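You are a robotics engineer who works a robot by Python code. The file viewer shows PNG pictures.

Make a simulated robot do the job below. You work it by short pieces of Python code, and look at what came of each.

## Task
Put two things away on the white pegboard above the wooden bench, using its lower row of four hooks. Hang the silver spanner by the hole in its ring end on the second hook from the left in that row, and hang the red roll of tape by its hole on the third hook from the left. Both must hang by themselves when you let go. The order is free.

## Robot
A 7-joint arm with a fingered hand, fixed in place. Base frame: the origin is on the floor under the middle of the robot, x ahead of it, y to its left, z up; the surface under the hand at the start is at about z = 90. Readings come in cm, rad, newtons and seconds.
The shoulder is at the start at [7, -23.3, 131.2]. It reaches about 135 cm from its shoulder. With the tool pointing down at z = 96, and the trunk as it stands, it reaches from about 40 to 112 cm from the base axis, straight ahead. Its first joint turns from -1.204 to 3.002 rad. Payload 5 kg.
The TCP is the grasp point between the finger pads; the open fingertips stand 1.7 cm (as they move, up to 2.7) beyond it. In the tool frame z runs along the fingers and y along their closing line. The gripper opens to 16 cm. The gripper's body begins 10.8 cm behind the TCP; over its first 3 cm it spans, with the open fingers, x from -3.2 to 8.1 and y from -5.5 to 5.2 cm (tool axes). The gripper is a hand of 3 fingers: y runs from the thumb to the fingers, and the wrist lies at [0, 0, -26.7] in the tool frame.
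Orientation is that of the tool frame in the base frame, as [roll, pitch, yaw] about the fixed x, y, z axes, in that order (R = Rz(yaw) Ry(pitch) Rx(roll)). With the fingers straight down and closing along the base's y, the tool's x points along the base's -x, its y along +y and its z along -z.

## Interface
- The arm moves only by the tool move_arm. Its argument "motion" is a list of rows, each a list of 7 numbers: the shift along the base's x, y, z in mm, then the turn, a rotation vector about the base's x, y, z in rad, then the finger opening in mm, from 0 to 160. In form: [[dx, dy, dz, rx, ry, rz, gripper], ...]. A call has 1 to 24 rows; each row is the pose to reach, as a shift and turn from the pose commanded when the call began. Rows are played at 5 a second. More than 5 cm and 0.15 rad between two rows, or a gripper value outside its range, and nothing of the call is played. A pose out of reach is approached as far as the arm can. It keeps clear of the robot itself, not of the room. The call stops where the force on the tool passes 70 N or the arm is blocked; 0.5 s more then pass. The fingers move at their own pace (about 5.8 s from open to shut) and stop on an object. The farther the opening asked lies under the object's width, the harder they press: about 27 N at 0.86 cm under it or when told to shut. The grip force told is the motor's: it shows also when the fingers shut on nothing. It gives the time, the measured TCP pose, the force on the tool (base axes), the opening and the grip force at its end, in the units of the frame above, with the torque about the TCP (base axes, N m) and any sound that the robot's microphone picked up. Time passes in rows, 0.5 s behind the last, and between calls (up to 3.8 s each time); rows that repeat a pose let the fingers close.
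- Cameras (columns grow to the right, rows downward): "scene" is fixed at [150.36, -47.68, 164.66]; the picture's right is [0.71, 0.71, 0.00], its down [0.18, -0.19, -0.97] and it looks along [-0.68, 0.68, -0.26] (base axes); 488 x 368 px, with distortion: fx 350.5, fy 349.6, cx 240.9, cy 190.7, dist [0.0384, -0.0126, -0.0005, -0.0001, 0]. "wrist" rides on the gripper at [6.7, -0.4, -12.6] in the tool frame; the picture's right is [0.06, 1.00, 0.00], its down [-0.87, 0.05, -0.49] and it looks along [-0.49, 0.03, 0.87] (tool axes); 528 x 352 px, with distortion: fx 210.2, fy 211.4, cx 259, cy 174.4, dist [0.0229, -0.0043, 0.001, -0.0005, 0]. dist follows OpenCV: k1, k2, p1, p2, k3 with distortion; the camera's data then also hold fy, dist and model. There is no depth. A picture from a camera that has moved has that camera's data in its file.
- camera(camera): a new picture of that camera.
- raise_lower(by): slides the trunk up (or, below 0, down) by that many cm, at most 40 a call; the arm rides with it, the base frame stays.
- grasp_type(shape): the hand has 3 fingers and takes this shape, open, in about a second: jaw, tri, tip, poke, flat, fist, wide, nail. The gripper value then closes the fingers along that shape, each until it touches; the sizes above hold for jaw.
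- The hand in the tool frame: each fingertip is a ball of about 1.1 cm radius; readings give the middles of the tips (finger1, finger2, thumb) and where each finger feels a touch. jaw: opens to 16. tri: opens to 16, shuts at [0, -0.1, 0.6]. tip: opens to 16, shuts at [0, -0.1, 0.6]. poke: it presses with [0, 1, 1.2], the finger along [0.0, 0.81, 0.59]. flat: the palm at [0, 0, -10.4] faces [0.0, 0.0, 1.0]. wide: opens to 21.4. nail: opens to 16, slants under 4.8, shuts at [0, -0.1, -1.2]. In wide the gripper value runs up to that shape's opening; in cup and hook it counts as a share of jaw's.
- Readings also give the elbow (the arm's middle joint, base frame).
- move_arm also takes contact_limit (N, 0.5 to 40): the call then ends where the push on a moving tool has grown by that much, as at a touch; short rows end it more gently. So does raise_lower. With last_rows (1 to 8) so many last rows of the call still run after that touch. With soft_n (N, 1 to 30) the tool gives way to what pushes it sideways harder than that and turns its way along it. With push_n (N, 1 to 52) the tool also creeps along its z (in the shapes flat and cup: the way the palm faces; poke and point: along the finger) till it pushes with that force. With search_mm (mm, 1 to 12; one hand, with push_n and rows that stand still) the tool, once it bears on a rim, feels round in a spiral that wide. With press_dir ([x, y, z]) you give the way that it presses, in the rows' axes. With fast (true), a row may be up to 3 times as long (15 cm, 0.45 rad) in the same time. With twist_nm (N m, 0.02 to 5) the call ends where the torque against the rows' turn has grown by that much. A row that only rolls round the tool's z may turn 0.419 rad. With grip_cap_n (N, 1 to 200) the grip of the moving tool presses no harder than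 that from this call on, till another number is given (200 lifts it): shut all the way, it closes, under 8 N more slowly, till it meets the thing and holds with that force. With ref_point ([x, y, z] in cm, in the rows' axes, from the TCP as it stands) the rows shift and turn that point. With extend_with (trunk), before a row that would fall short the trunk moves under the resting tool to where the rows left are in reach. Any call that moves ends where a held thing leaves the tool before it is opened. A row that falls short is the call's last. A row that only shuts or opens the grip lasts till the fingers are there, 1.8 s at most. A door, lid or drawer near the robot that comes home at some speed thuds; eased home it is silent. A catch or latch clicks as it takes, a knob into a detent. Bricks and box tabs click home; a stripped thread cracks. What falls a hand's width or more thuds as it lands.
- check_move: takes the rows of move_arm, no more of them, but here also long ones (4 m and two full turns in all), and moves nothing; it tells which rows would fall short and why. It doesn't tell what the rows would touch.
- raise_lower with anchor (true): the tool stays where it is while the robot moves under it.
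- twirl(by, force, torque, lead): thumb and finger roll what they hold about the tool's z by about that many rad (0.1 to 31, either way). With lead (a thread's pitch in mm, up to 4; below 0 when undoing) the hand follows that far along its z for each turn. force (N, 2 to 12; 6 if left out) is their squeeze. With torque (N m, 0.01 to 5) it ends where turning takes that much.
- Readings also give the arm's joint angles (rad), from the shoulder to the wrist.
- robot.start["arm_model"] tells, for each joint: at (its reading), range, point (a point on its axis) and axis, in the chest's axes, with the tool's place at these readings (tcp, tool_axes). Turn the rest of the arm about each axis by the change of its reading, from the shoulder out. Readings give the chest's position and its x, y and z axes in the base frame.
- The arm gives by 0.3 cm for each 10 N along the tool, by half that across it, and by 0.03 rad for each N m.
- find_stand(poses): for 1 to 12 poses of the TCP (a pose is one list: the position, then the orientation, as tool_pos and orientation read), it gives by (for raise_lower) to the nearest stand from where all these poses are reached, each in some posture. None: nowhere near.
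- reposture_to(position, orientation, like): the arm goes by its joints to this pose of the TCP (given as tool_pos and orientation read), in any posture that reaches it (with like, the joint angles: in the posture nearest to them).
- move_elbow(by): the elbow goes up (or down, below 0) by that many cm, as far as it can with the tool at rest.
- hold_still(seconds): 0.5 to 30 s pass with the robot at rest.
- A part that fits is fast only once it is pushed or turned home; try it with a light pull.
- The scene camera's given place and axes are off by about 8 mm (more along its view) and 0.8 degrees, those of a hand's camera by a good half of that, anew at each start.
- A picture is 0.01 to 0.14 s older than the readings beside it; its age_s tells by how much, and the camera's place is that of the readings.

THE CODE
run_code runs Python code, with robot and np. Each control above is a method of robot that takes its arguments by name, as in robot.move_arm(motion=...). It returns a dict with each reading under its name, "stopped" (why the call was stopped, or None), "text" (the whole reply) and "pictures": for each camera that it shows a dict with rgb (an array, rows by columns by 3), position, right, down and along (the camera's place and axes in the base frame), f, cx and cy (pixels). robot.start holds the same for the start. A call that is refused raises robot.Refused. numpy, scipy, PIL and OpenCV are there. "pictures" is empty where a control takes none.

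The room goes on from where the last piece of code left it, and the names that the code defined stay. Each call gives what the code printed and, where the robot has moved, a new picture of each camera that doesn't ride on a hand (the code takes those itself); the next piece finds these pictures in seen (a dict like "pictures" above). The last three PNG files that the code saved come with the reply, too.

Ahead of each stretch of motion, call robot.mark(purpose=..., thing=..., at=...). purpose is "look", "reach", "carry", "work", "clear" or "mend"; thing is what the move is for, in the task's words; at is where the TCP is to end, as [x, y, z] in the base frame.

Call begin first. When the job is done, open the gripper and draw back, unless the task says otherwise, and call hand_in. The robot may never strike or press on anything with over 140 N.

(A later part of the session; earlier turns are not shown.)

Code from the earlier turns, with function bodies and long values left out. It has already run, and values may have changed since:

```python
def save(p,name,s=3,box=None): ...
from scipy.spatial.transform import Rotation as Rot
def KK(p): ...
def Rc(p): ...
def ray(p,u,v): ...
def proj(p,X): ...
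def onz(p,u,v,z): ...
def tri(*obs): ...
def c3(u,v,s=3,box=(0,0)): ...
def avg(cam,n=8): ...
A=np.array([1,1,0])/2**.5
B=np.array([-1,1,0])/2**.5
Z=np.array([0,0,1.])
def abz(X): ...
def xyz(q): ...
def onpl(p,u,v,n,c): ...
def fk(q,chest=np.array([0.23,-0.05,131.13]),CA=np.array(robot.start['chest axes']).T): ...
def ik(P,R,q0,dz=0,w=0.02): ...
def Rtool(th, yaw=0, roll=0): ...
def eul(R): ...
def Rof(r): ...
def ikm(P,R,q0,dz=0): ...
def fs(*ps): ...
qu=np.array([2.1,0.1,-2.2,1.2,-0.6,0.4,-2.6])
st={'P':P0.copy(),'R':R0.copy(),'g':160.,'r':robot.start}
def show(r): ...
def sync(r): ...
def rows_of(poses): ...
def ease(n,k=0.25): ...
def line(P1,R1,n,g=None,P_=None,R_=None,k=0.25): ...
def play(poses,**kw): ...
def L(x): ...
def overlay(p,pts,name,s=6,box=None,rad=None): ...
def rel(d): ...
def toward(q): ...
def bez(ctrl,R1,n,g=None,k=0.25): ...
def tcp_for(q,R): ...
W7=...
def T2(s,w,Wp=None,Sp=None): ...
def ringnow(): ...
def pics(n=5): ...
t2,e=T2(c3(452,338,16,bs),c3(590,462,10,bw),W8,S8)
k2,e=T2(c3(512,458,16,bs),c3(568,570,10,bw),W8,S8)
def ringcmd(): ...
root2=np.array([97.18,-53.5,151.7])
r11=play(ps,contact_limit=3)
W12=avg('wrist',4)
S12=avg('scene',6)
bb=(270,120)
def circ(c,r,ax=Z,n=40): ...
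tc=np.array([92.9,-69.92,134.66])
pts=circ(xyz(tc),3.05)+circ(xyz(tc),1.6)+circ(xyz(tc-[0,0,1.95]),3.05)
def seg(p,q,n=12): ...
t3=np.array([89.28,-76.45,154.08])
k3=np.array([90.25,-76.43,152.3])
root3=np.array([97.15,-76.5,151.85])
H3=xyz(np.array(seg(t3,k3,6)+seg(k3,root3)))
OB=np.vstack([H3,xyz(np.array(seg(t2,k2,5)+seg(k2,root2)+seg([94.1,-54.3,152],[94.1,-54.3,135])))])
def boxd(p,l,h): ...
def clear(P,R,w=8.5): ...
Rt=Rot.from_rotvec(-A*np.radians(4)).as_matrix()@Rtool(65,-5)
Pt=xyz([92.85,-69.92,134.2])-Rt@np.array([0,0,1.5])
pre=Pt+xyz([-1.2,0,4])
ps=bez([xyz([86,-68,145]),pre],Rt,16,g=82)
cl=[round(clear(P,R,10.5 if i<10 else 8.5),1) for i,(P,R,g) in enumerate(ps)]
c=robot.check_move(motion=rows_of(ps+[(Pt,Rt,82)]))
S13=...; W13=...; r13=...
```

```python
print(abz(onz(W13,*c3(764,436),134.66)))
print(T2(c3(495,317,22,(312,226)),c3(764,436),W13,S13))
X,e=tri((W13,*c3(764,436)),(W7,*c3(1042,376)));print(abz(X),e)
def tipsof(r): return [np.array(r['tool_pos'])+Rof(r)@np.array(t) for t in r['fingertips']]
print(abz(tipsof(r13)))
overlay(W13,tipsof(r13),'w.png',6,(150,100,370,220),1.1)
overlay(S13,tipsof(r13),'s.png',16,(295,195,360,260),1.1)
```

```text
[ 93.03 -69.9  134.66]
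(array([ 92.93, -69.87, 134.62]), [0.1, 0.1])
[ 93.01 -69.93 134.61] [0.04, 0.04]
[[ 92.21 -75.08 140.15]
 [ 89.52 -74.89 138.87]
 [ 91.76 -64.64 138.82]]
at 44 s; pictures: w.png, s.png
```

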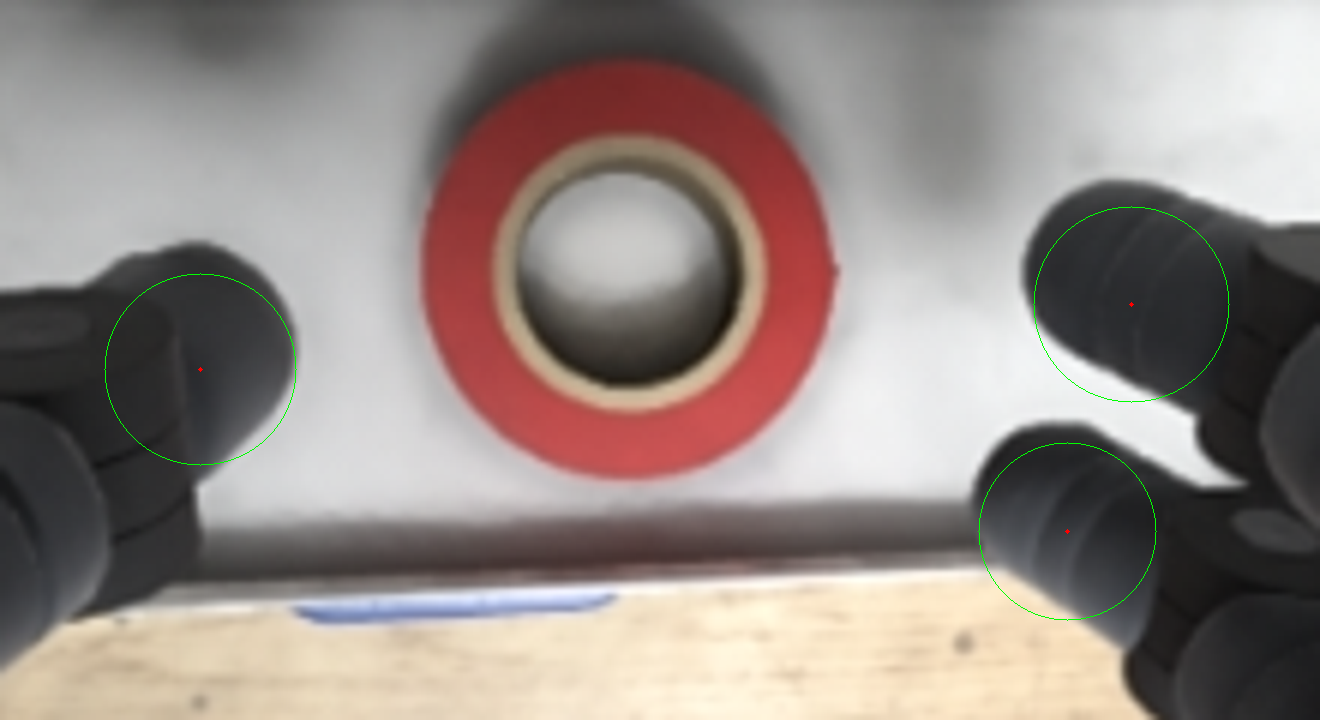

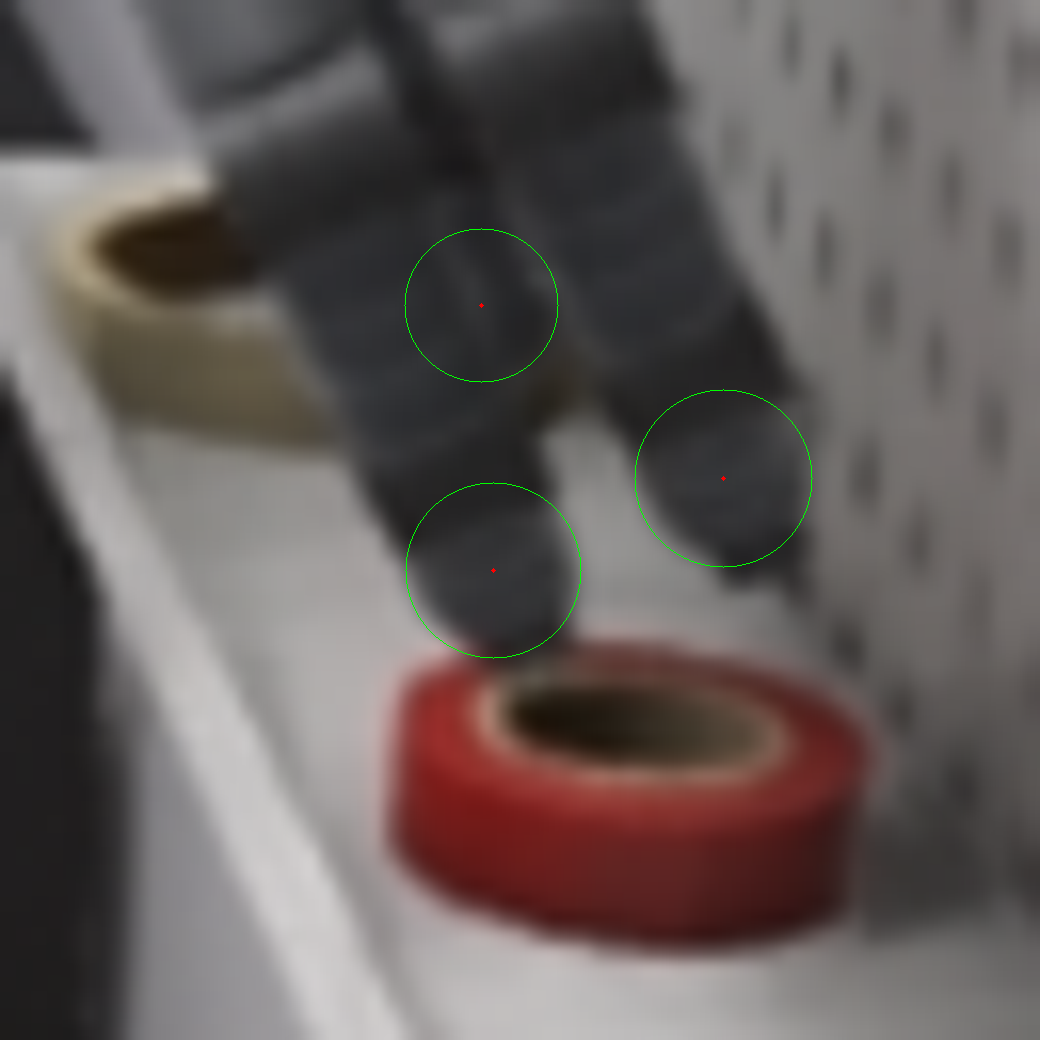

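```python
robot.mark(purpose='reach',thing='red roll of tape',at=L(xyz([92.8,-69.9,134.8])))
ps=bez([xyz([92.75,-69.85,137.5]),xyz([92.78,-69.85,135.5])],Rt,8,g=78,k=0)+[(xyz([92.78,-69.85,z]),Rt,78) for z in (135.25,135.05,134.9,134.75,134.6,134.5)]
print(robot.check_move(motion=rows_of(ps))['text'],min(clear(P,R) for P,R,g in ps))
r14=play(ps,contact_limit=2.5)
print(abz(tipsof(r14)))
W14=avg('wrist',3);S14=avg('scene',4);save(W14,'w.png',2);save(S14,'s.png',14,(295,205,365,270))
```

```text
every row is in reach
fingertips at the last pose, as now bent (base frame): [[119.5, 13.3, 134.9], [117.5, 11.5, 133.7], [111.8, 20.3, 133.6]] 1.9577937469090427
clock: 46.7
tool_pos: [115.08, 16.28, 135.15]
orientation: [3.064, -0.443, 0.734]
wrist_force: [-0.7, 0.4, -0.2]
wrist_torque: [0.04, -0.01, 0.01]
finger_gap: 7.85
finger_force: 0.0
shape: jaw
fingertips: [[1.47, 4.94, 0.64], [-1.48, 5.0, 0.61], [0.07, -5.11, 0.5]]
joint angles: [1.944, -0.192, -2.456, 0.644, -0.651, 0.74, -2.566]
elbow: [58.93, -10.03, 168.4]
joints allow a turn about the tool's z of: [5.934, -0.524]
trunk travel left (down, up): [-90.1, 3.9]
chest position: [0.98, -0.2, 151.08]
chest axes: [[1.0, 0.0, -0.0062], [0.0, 1.0, 0.0008], [0.0062, -0.0008, 1.0]]
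stopped in row 12: the force on the tool changed by as much as was asked; the commanded pose now lies on the row's line, as far along as the tool got
abz [ 92.89 -69.86 135.15] tool x [0.902, -0.046, 0.429] z [0.423, -0.099, -0.901]
cmd-meas [0. 0. 0.] [0. 0. 0.]
[[ 94.07 -74.9  135.55]
 [ 91.39 -74.82 134.32]
 [ 93.59 -64.84 134.37]]
at 47 s; pictures: scene, w.png, s.png
```

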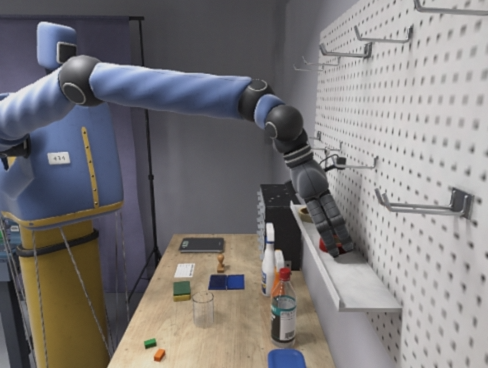

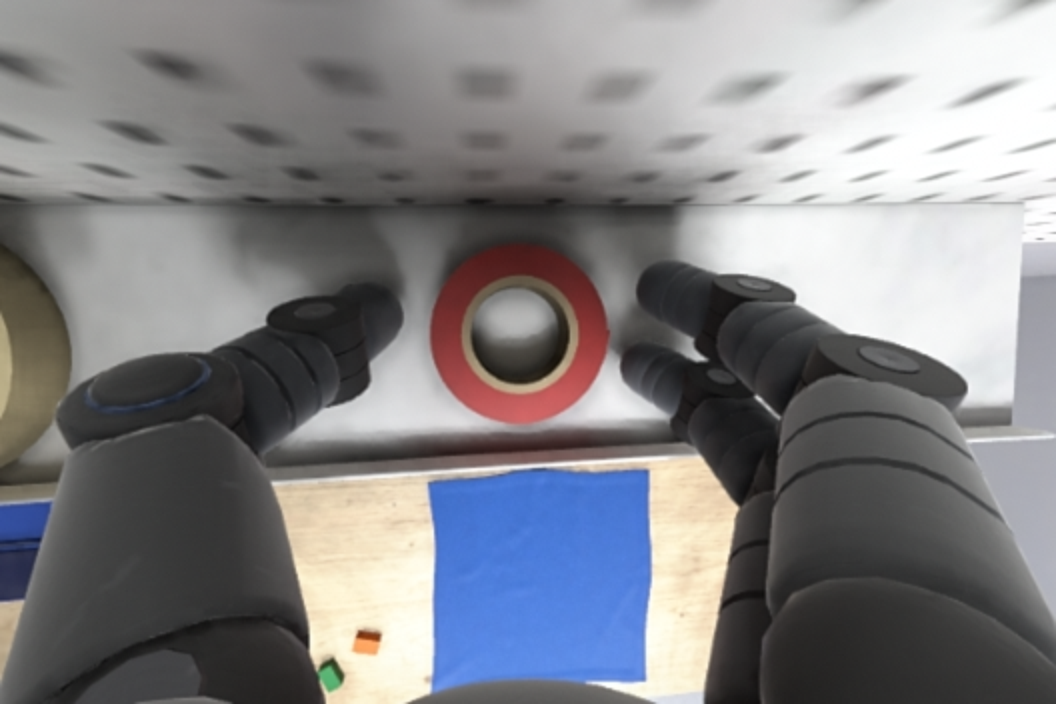

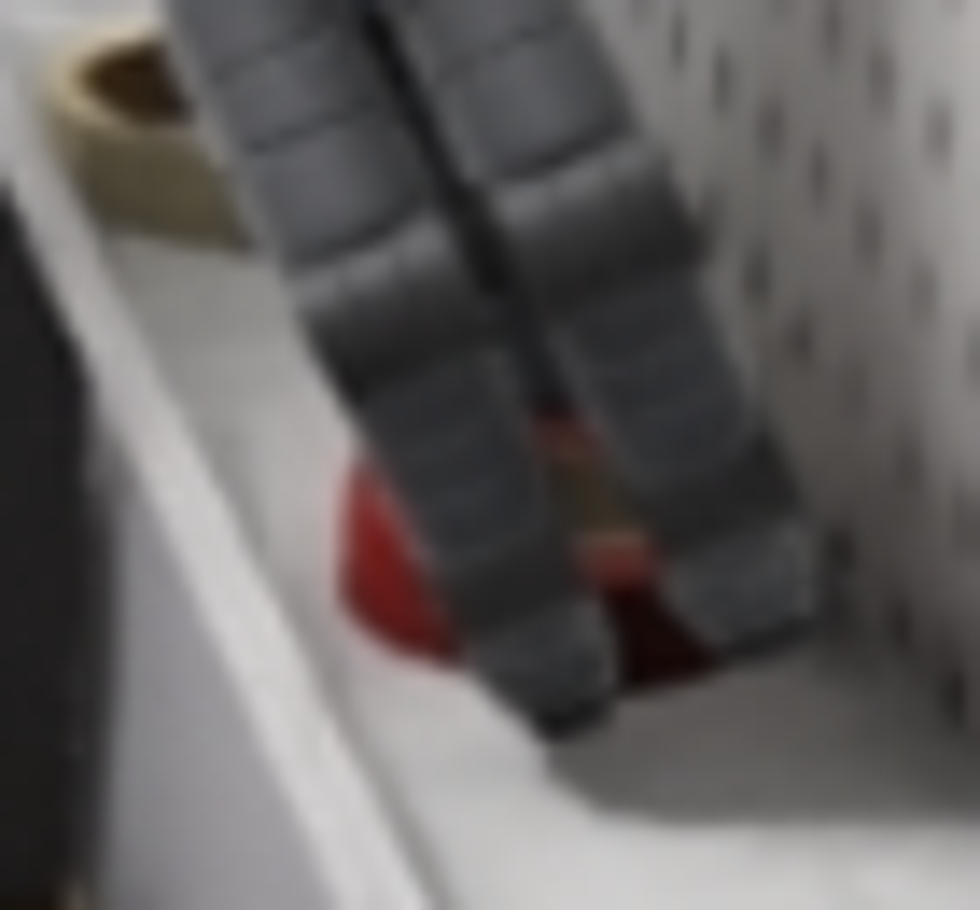

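```python
r15=play([(st['P'],st['R'],78)]*3+[(st['P'],st['R'],54)]*5,push_n=2,press_dir=[0,0,-1],grip_cap_n=10)
print(abz(tipsof(r15)))
W15=avg('wrist',3);S15=avg('scene',4);save(W15,'w.png',2);save(S15,'s.png',14,(295,205,365,270))
```

```text
clock: 49.2
tool_pos: [115.06, 16.24, 135.13]
orientation: [3.058, -0.443, 0.737]
wrist_force: [-0.3, -0.2, 2.4]
mean force: [-0.1, -0.22, 2.01]
wrist_torque: [-0.07, -0.01, -0.02]
finger_gap: 5.43
finger_force: 1.8
shape: jaw
fingertips: [[1.53, 3.64, 0.62], [-1.6, 4.02, 0.66], [0.09, -3.87, 0.49]]
touch: [-, [-1.88, 3.47, 1.35], [-0.23, -2.85, 0.43]]
joint angles: [1.944, -0.195, -2.459, 0.642, -0.651, 0.738, -2.566]
elbow: [58.79, -9.91, 168.19]
joints allow a turn about the tool's z of: [5.934, -0.524]
trunk travel left (down, up): [-90.1, 3.9]
chest position: [0.78, -0.28, 151.1]
chest axes: [[1.0, 0.0, -0.0057], [0.0, 1.0, 0.0009], [0.0057, -0.0009, 1.0]]
abz [ 92.84 -69.88 135.13] tool x [0.902, -0.044, 0.429] z [0.423, -0.104, -0.9]
cmd-meas [0. 0. 0.] [0. 0. 0.]
[[ 94.18 -73.62 135.5 ]
 [ 91.34 -73.87 134.15]
 [ 93.46 -66.09 134.44]]
at 49 s; pictures: scene, w.png, s.png
```

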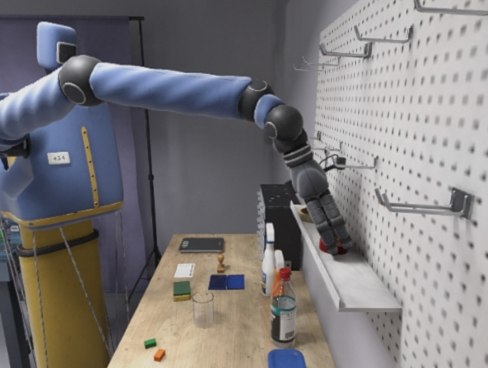

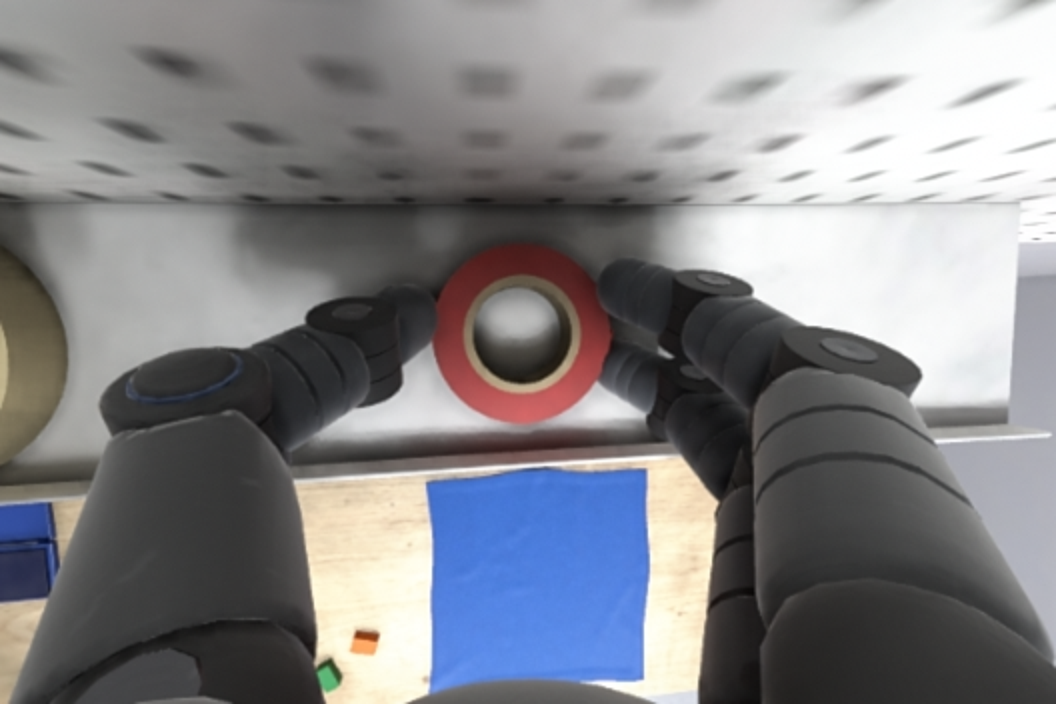

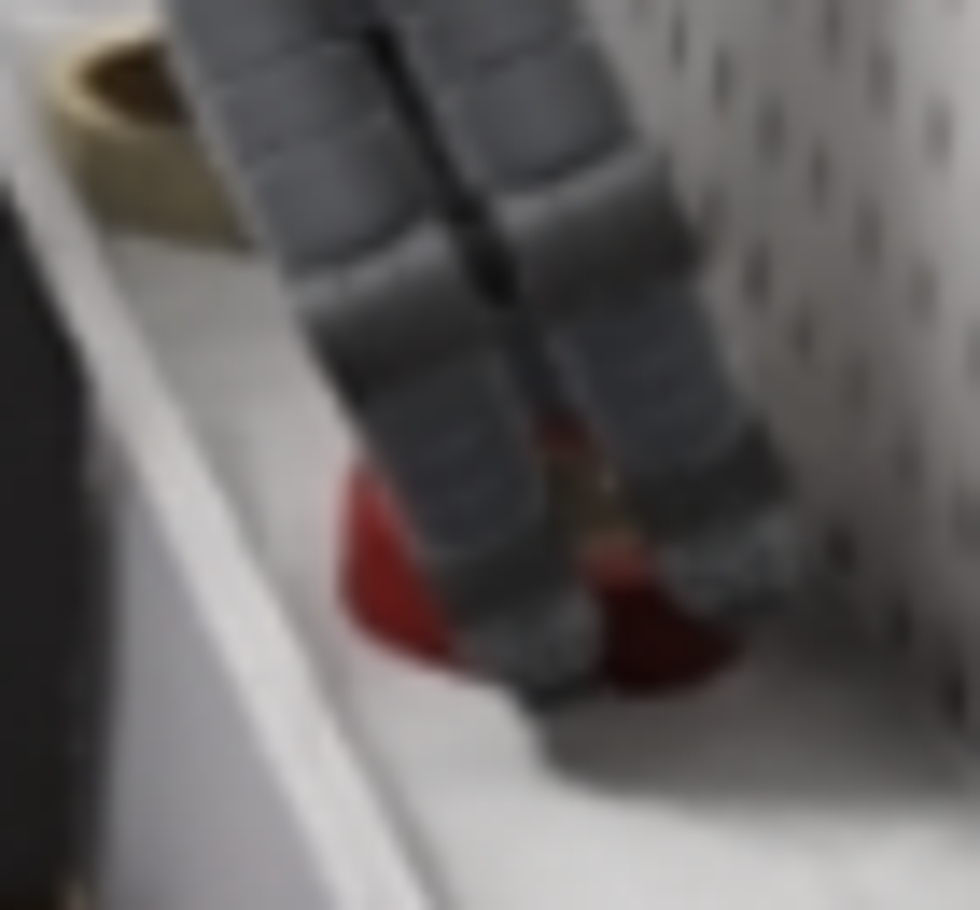

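```python
r16=play([(st['P'],st['R'],48)]*2,grip_cap_n=10)
print(abz(tipsof(r16)))
W16=avg('wrist',3);S16=avg('scene',4);save(W16,'w.png',6,(170,100,350,230));save(S16,'s.png',14,(295,205,365,270))
```

```text
clock: 50.0
tool_pos: [115.08, 16.23, 135.13]
orientation: [3.055, -0.444, 0.739]
wrist_force: [0.8, -0.7, 2.8]
mean force: [0.5, -0.07, 2.86]
wrist_torque: [-0.06, -0.09, 0.0]
finger_gap: 5.23
finger_force: 9.8
shape: jaw
fingertips: [[1.51, 3.19, 0.55], [-1.56, 3.92, 0.7], [-0.02, -3.73, 0.51]]
touch: [[1.05, 2.92, 1.23], [-1.47, 3.16, 0.78], [-0.16, -2.75, 0.41]]
joint angles: [1.944, -0.194, -2.457, 0.644, -0.649, 0.737, -2.566]
elbow: [58.75, -10.23, 168.44]
joints allow a turn about the tool's z of: [5.934, -0.524]
trunk travel left (down, up): [-90.1, 3.9]
chest position: [0.79, -0.28, 151.1]
chest axes: [[1.0, 0.0, -0.0057], [0.0, 1.0, 0.0009], [0.0057, -0.0009, 1.0]]
abz [ 92.85 -69.9  135.13] tool x [0.902, -0.042, 0.43] z [0.423, -0.106, -0.9]
cmd-meas [-0.01  0.02  0.  ] [ 0.16  0.05 -0.04]
[[ 94.18 -73.19 135.53]
 [ 91.41 -73.8  134.14]
 [ 93.36 -66.25 134.37]]
at 50 s; pictures: scene, w.png, s.png
```

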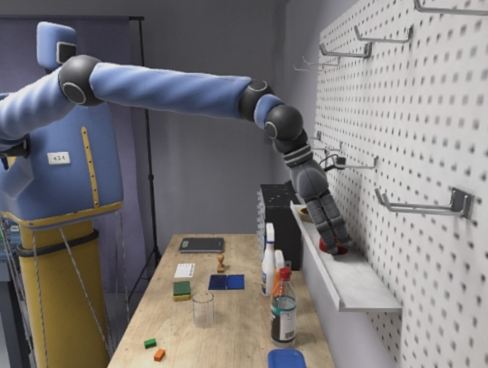

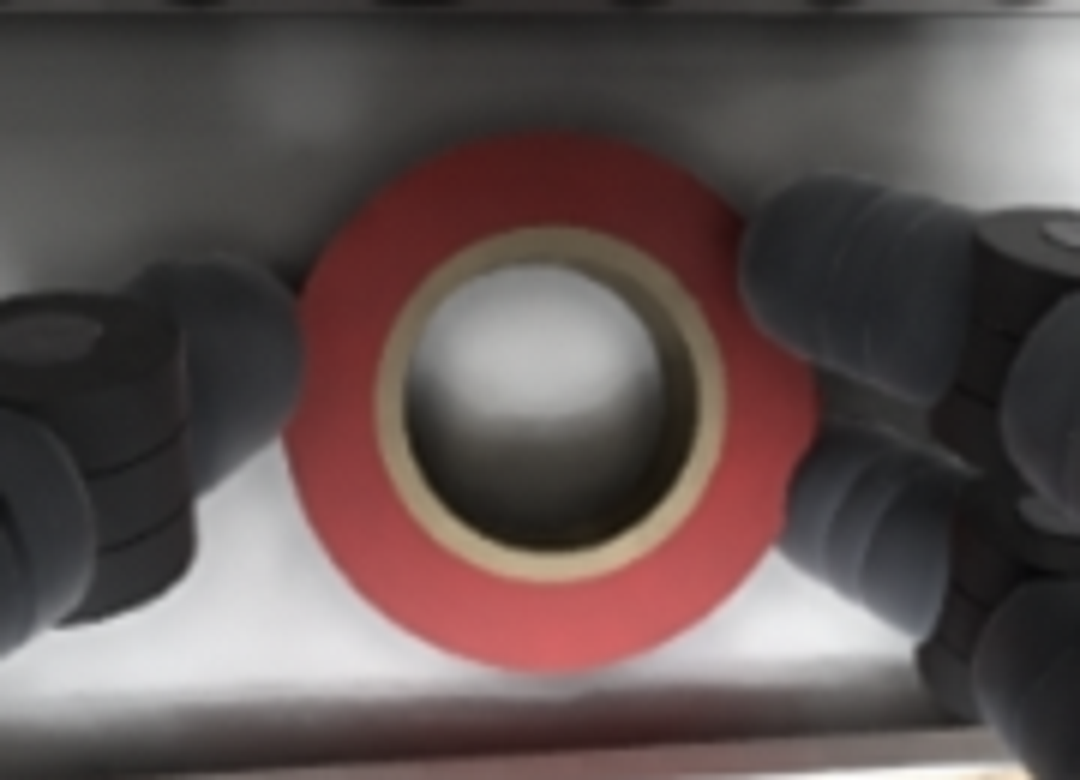

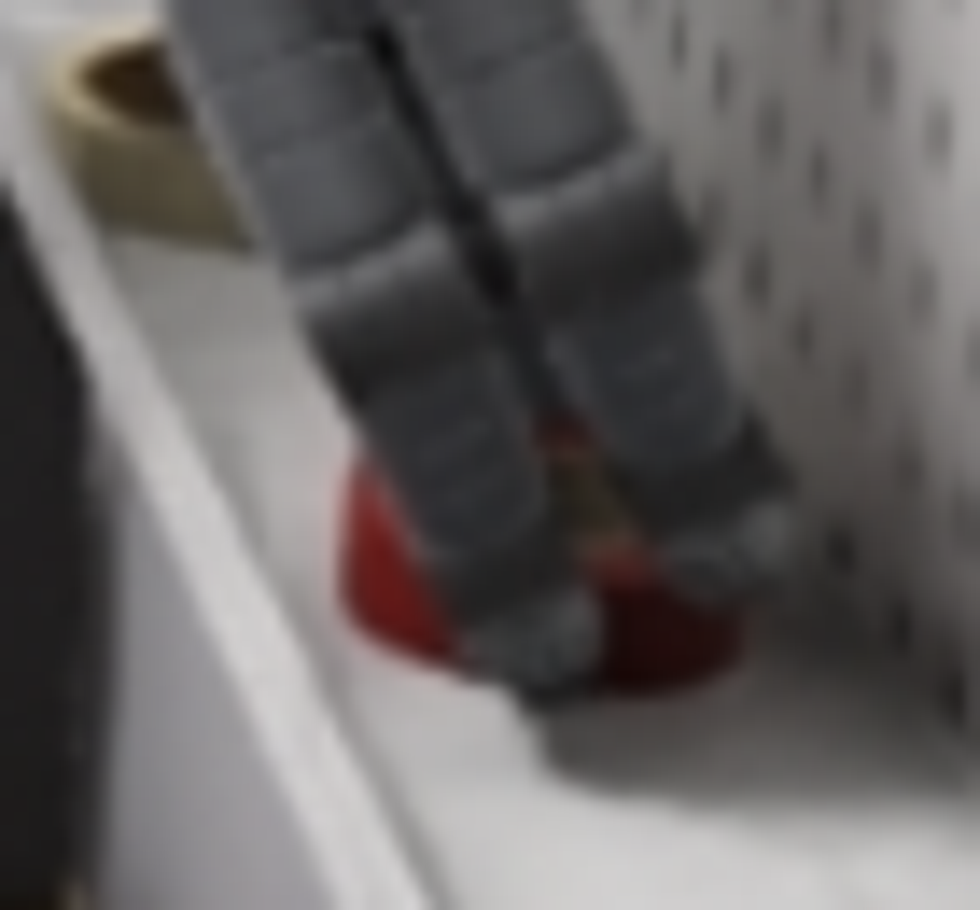

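```python
robot.mark(purpose='carry',thing='red roll of tape',at=L(xyz([92.5,-76.45,150.8])))
r17=play([(rel([-0.08*h*h,0.05*h,h]),st['R'],48) for h in (0.3,0.8,1.4,2.0,2.5)])
W17=avg('wrist',3);S17=avg('scene',4);save(W17,'w.png',6,(170,100,350,230));save(S17,'s.png',14,(295,195,365,260))
```

```text
clock: 52.2
tool_pos: [114.46, 15.86, 137.57]
orientation: [3.062, -0.444, 0.737]
wrist_force: [0.3, -0.6, 0.1]
wrist_torque: [0.01, 0.02, -0.02]
finger_gap: 5.06
finger_force: 8.7
shape: jaw
fingertips: [[1.52, 3.1, 0.62], [-1.55, 3.84, 0.74], [-0.02, -3.73, 0.51]]
touch: [[0.94, 2.9, 1.4], [-1.32, 3.0, 0.59], [-0.17, -2.77, 0.47]]
joint angles: [1.979, -0.182, -2.449, 0.674, -0.658, 0.747, -2.562]
elbow: [58.65, -10.69, 170.24]
joints allow a turn about the tool's z of: [6.109, -0.524]
trunk travel left (down, up): [-90.1, 3.9]
chest position: [0.81, -0.29, 151.1]
chest axes: [[1.0, 0.0001, -0.0059], [-0.0001, 1.0, 0.001], [0.0059, -0.001, 1.0]]
abz [ 92.15 -69.72 137.57] tool x [0.902, -0.044, 0.43] z [0.424, -0.1, -0.9]
cmd-meas [ 0.19 -0.03  0.06] [-0.2   0.07 -0.1 ]
at 52 s; pictures: scene, w.png, s.png
```

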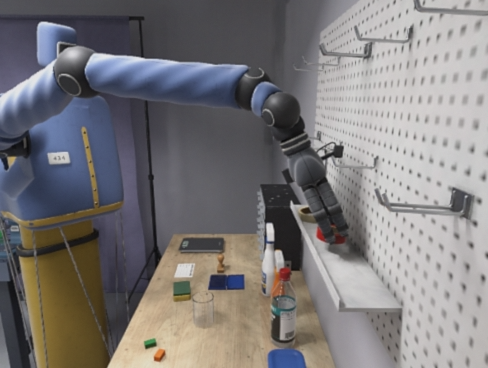

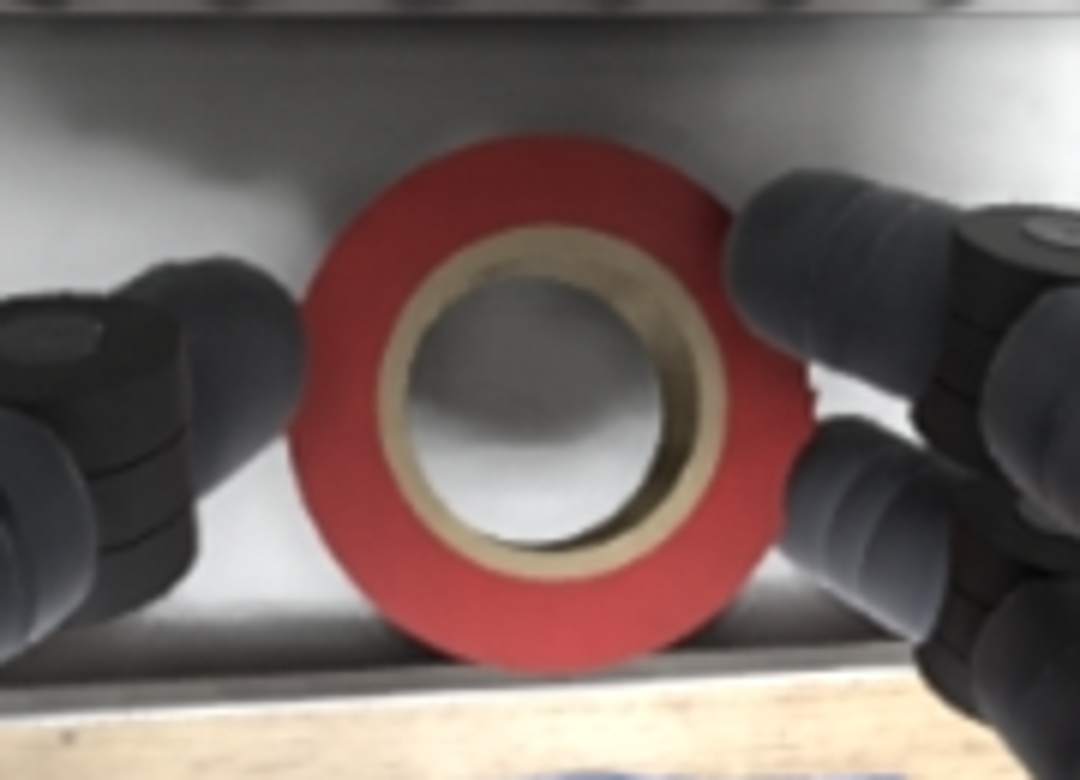

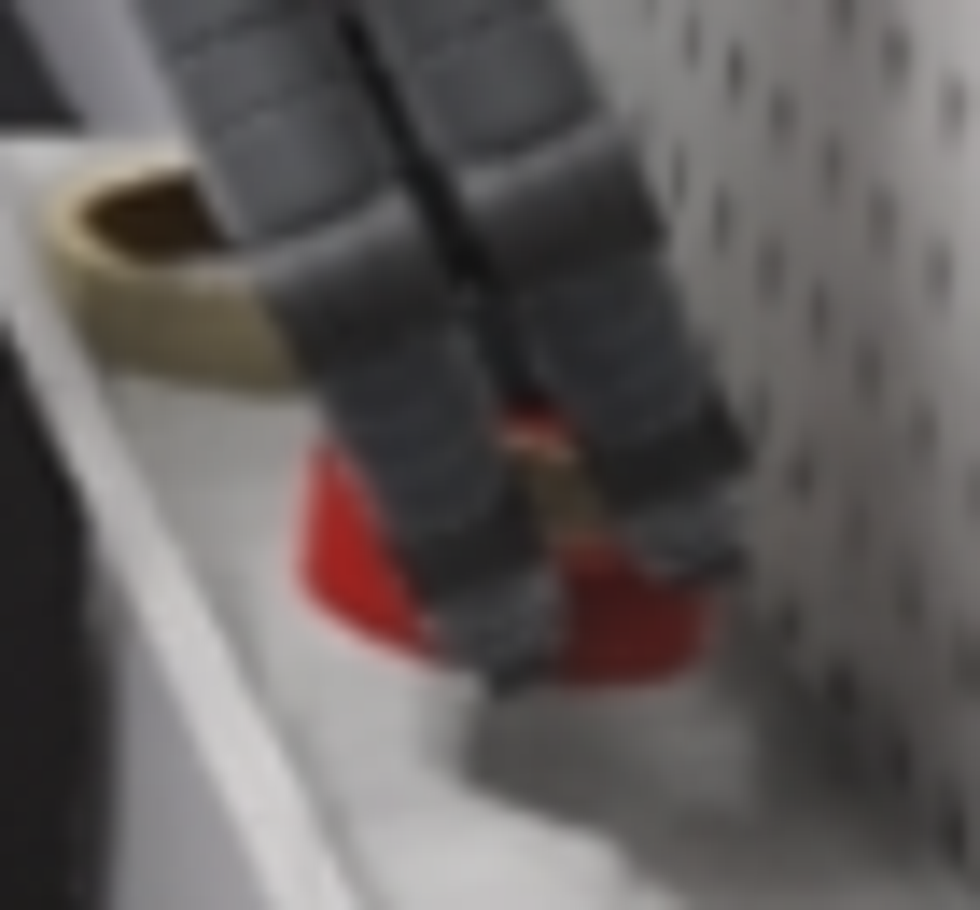

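```python
W17b=avg('wrist',3);save(np.hstack([w['rgb'][110:225,200:330] for w in (W16,W17,W17b)]),'w.png',4)
tapeT=np.array([-0.65,0.05,1.35]);axT=np.array([-0.485,-0.09,0.87]);axT/=np.linalg.norm(axT)
def tcp_tape(q,R): return xyz(q)-R@tapeT
def tclear(P,R):
    p=(H3-P)@R-tapeT;h=p@axT;rr=np.linalg.norm(p-np.outer(h,axT),axis=1)
    return np.hypot(np.maximum(0,np.abs(h)-0.95),np.maximum(0,np.maximum(1.7-rr,rr-3.1))).min()-0.22
Rh=Rtool(11,-5)
ax=abz(Rh@axT);print(ax)
pre3=t3-3.8*ax;print(pre3)
ps=bez([xyz([86,-69.7,141]),xyz([81,-76,152]),tcp_tape(pre3,Rh)],Rh,18,g=48)
print(np.array([clear(P,R) for P,R,g in ps]),np.array([tclear(P,R) for P,R,g in ps]))
print(np.array([abz(P+R@tapeT) for P,R,g in ps[:7]]))
e3=(root3-k3)/np.linalg.norm(root3-k3)
for last in (-10,-15,-22):
    way=[(t3,11),((t3+k3)/2,9),(k3+[.2,0,.3],3),(k3+1.5*e3,-6),(k3+3*e3-[0,0,1.1],last)]
    more=[(tcp_tape(q,Rtool(t,-5)),Rtool(t,-5),48) for q,t in way]
    print(last,robot.check_move(motion=rows_of(ps+more))['text'].split('fingertips')[0],np.array([tclear(P,R) for P,R,g in more]),ikm(*more[-1][:2],np.array(r11['joint angles']),20))
```

```text
[ 0.77  0.02 -0.64]
[ 86.37 -76.54 156.52]
[2.19 2.42 2.94 3.76 4.89 5.38 5.83 5.43 4.61 3.43 2.64 1.98 2.32 2.65
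 2.55 2.28 2.05 1.96] [15.19 14.95 14.45 13.6  12.27 10.72  9.03  7.31  5.69  4.35  3.47  2.5
  1.49  1.64  2.28  2.68  2.99  3.1 ]
[[ 92.18 -69.91 136.22]
 [ 91.75 -69.93 136.5 ]
 [ 91.05 -70.   137.01]
 [ 90.1  -70.19 137.84]
 [ 88.95 -70.58 139.08]
 [ 87.89 -71.09 140.49]
 [ 86.95 -71.69 142.04]]
-10 every row is in reach
 [1.02 1.08 1.12 1.07 0.07] (array([ 1.81,  0.28, -2.24,  1.16,  0.54, -0.26, -2.73]), np.float64(0.0), np.float64(0.28))
-15 every row is in reach
 [1.02 1.08 1.12 1.07 0.19] (array([ 1.77,  0.26, -2.25,  1.12,  0.66, -0.29, -2.75]), np.float64(0.0), np.float64(0.25))
-22 every row is in reach
 [1.02 1.08 1.12 1.07 0.34] (array([ 1.71,  0.23, -2.26,  1.04,  0.81, -0.32, -2.78]), np.float64(0.0), np.float64(0.22))
at 52 s; pictures: scene, w.png
```

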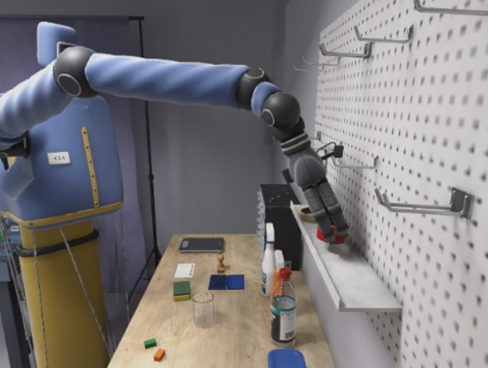

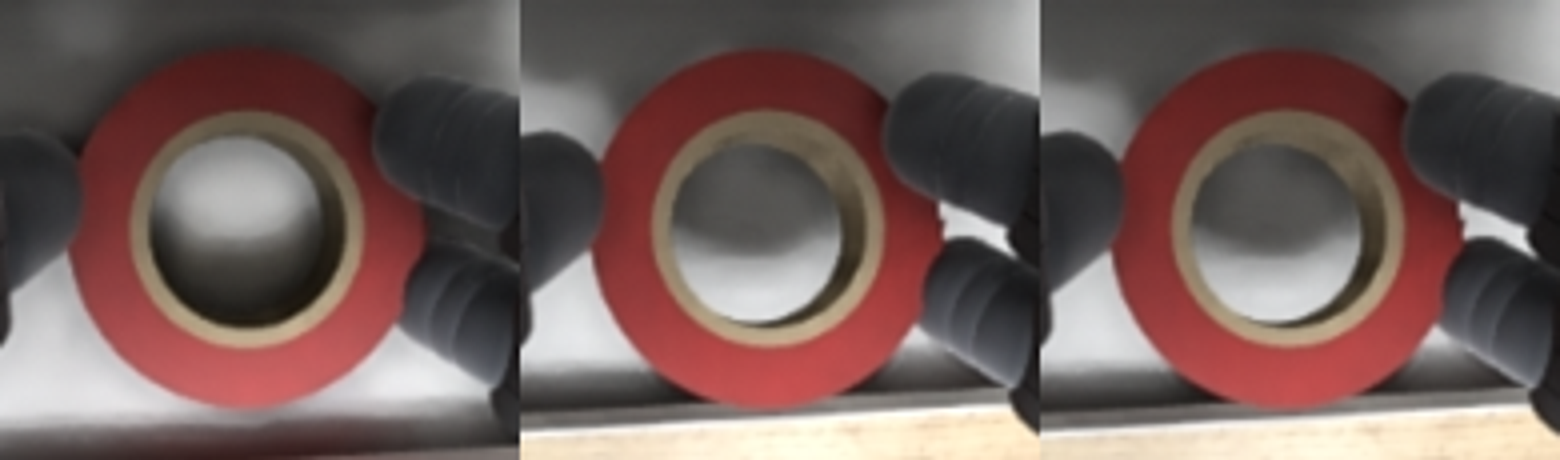

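```python
ps=bez([xyz([86,-69.7,141]),xyz([79.5,-76,153.5]),tcp_tape(pre3,Rh)],Rh,18,g=48)
print(min(tclear(P,R) for P,R,g in ps))
r18=play(ps)
W18=avg('wrist',4);S18=avg('scene',6);save(W18,'w.png',6,(170,80,350,230));save(S18,'s.png',12,(285,110,385,185))
print(abz(np.array(r18['tool_pos'])+Rof(r18)@tapeT))
```

```text
1.9882018593743938
clock: 57.1
tool_pos: [114.17, 6.19, 157.17]
orientation: [3.128, -1.374, 0.715]
wrist_force: [-0.7, 0.2, -0.9]
wrist_torque: [0.01, 0.01, 0.0]
finger_gap: 5.08
finger_force: 9.5
shape: jaw
fingertips: [[1.5, 3.23, 0.58], [-1.52, 3.85, 0.61], [-0.02, -3.73, 0.51]]
touch: [[1.08, 2.86, 1.38], [-1.36, 3.02, 0.57], [-0.14, -2.71, 0.43]]
joint angles: [2.039, 0.426, -2.122, 1.384, -0.007, -0.089, -2.639]
elbow: [54.39, -43.5, 172.99]
joints allow a turn about the tool's z of: [6.283, -0.698]
trunk travel left (down, up): [-90.1, 3.9]
chest position: [0.97, -0.49, 151.15]
chest axes: [[1.0, 0.0, -0.0056], [0.0, 1.0, 0.003], [0.0056, -0.003, 1.0]]
abz [ 85.11 -76.35 157.17] tool x [0.195, -0.014, 0.981] z [0.977, -0.083, -0.196]
cmd-meas [ 0.07 -0.03  0.25] [ 0.13 -0.29 -0.2 ]
[ 86.3  -76.51 156.27]
at 57 s; pictures: scene, w.png, s.png
```

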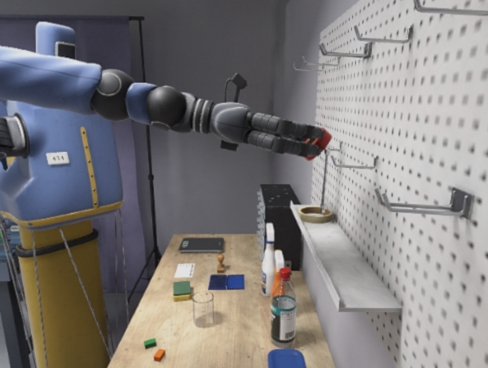

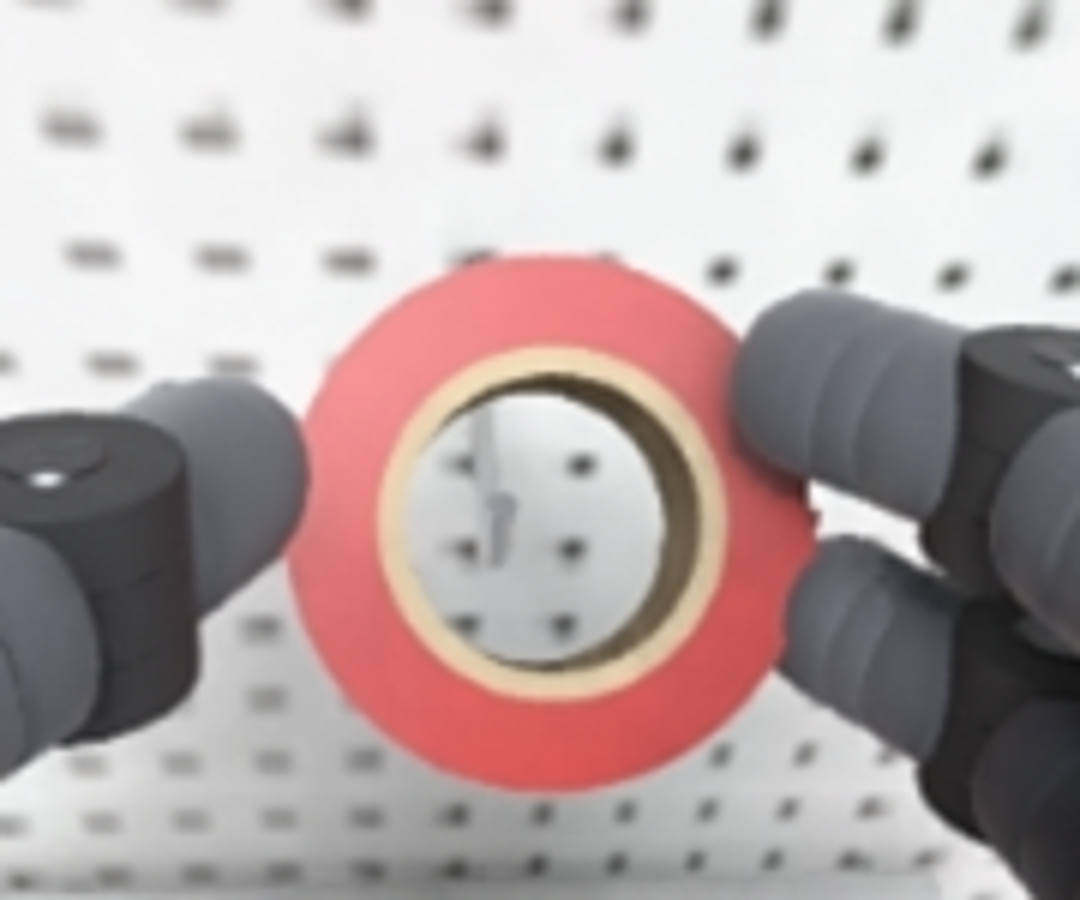

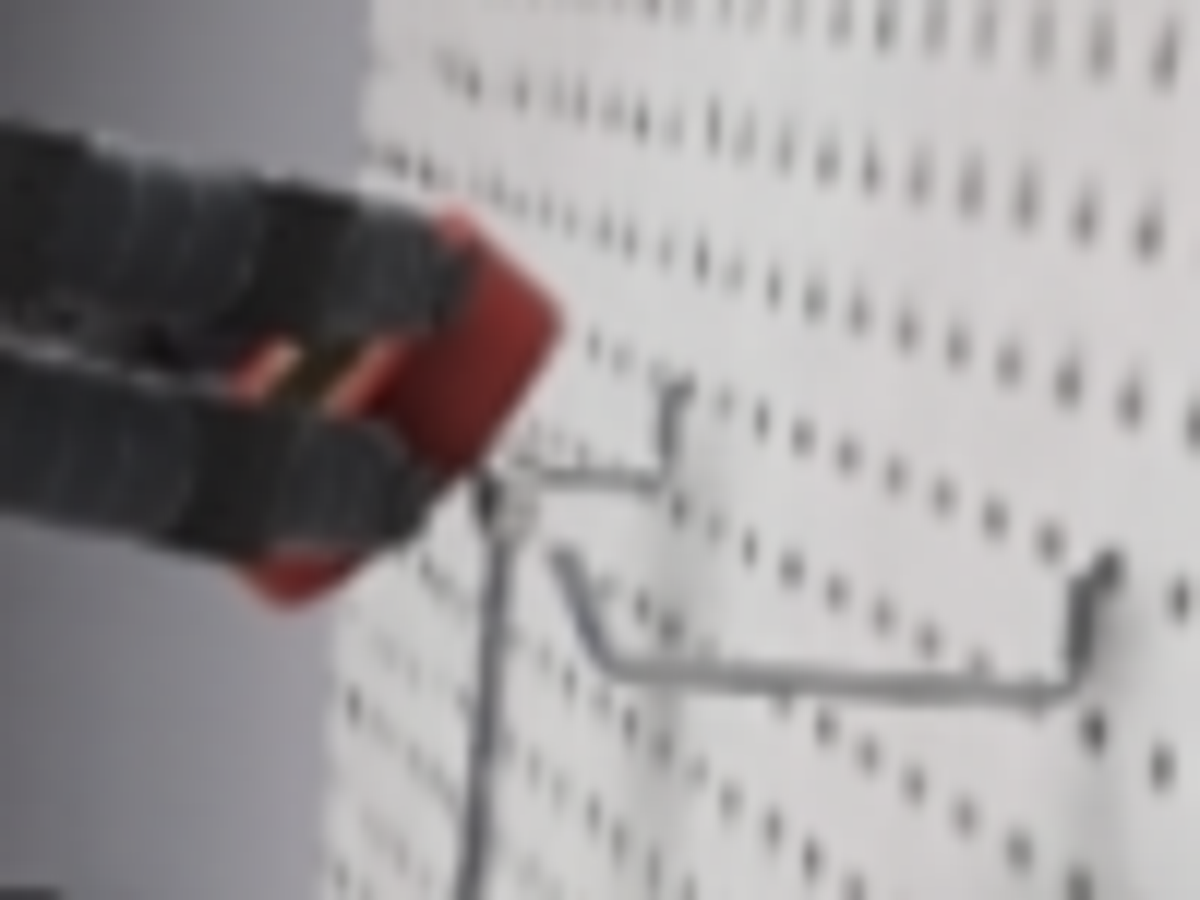

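```python
bw=(170,80);bs=(285,110)
print('tip',*T2(c3(564,550,12,bs),c3(503,505,6,bw),W18,S18),t3)
print('bend',*T2(c3(612,666,12,bs),c3(495,560,6,bw),W18,S18),k3)
print('tape',*T2(c3(375,407,12,bs),c3(542,526,6,bw),W18,S18))
C=np.array(r18['tool_pos'])+Rof(r18)@tapeT;axw=Rof(r18)@axT
pts=circ(C-.95*axw,3.1,axw)+circ(C+.95*axw,3.1,axw)+circ(C-.95*axw,1.7,axw)+circ(C+.95*axw,1.7,axw)+list(H3)
overlay(S18,pts,'s.png',12,(285,110,385,185));overlay(W18,pts,'w.png',6,(170,80,350,230))
```

```text
tip [ 89.36 -76.46 154.16] [0.07, 0.07] [ 89.28 -76.45 154.08]
bend [ 90.22 -76.46 152.35] [0.05, 0.05] [ 90.25 -76.43 152.3 ]
tape [ 86.28 -76.68 156.32] [0.0, 0.0]
at 57 s; pictures: s.png, w.png
```

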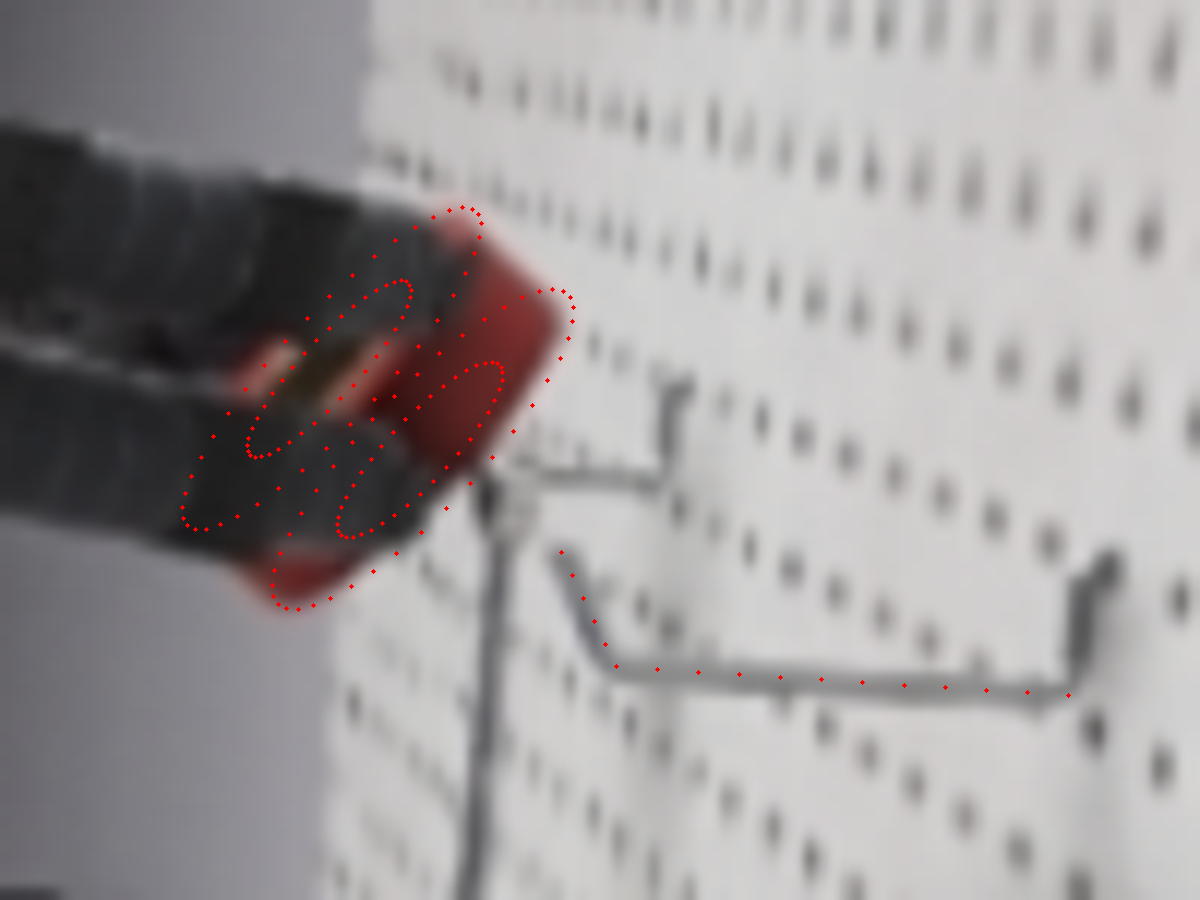

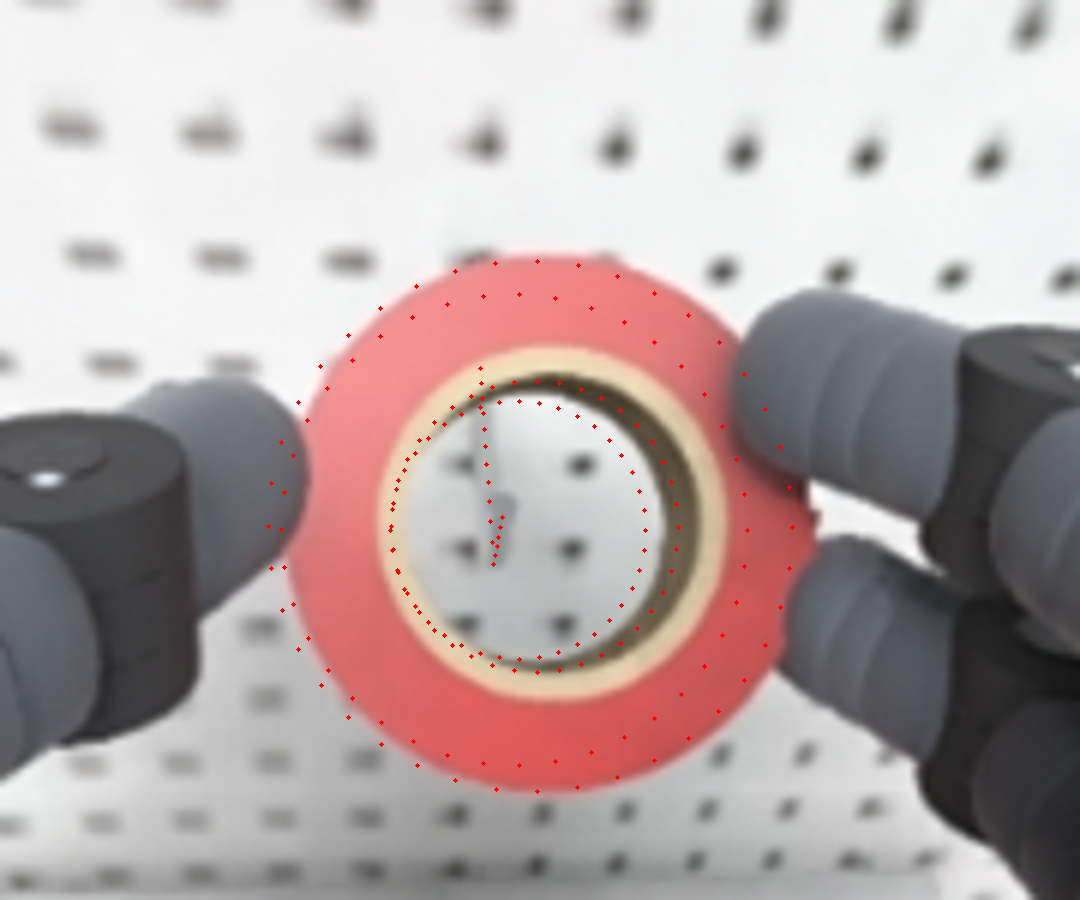

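```python
tapeT=np.array([-0.6,0.23,1.3])
way=[(t3-3.2*ax,11),(t3-2.4*ax,11),(t3-1.6*ax,11),(t3-.8*ax,11),(t3,10),(t3*.65+k3*.35,9),(t3*.3+k3*.7+[.05,0,.05],6),(k3+[.2,0,.25],3),(k3+.8*e3+[0,0,.05],-1),(k3+1.4*e3,-5),(k3+2*e3-[0,0,.1],-9),(k3+2.5*e3-[0,0,.25],-13),(k3+3*e3-[0,0,.5],-17),(k3+3.3*e3-[0,0,.8],-20),(k3+3.45*e3-[0,0,1.05],-21),(k3+3.5*e3-[0,0,1.25],-21),(k3+3.5*e3-[0,0,1.35],-21)]
ps=[(tcp_tape(q,Rtool(t,-5)),Rtool(t,-5),48) for q,t in way]
c=robot.check_move(motion=rows_of(ps));print(c['text'],np.array([tclear(P,R) for P,R,g in ps]))
if 'every row' in c['text']:
    robot.mark(purpose='carry',thing='red roll of tape',at=L(ps[-1][0]))
    r19=play(ps,contact_limit=3)
    W19=avg('wrist',4);S19=avg('scene',6);save(W19,'w.png',6,(170,80,350,230));save(S19,'s.png',12,(295,130,395,205))
    print(abz(np.array(r19['tool_pos'])+Rof(r19)@tapeT))
```

```text
every row is in reach
fingertips at the last pose, as now bent (base frame): [[121.0, 9.0, 152.3], [122.3, 9.1, 149.5], [116.9, 14.5, 150.8]] [2.6  2.01 1.6  1.31 0.99 0.98 0.97 1.09 1.   1.05 1.07 0.99 0.84 0.59
 0.37 0.17 0.07]
clock: 62.0
tool_pos: [118.9, 11.38, 150.92]
orientation: [0.008, -1.2, -2.444]
wrist_force: [0.4, 0.5, 2.9]
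wrist_torque: [0.04, -0.02, -0.03]
finger_gap: 5.08
finger_force: 8.8
shape: jaw
fingertips: [[1.5, 3.23, 0.58], [-1.52, 3.85, 0.61], [-0.02, -3.73, 0.51]]
touch: [[1.02, 2.91, 1.39], [-1.39, 3.14, 0.62], [-0.24, -2.69, 0.35]]
joint angles: [1.648, 0.279, -2.065, 1.087, 0.721, -0.229, -2.936]
elbow: [61.77, -35.63, 153.46]
joints allow a turn about the tool's z of: [6.283, -0.349]
trunk travel left (down, up): [-90.1, 3.9]
chest position: [0.9, -0.53, 151.05]
chest axes: [[1.0, 0.0001, -0.0059], [-0.0001, 1.0, 0.0026], [0.0059, -0.0026, 1.0]]
stopped in row 17: the force on the tool changed by as much as was asked; the commanded pose now lies on the row's line, as far along as the tool got
abz [ 92.12 -76.03 150.92] tool x [-0.361, 0.032, 0.932] z [0.929, -0.074, 0.362]
cmd-meas [0. 0. 0.] [0. 0. 0.]
[ 93.53 -76.37 150.83]
at 62 s; pictures: scene, w.png, s.png
```

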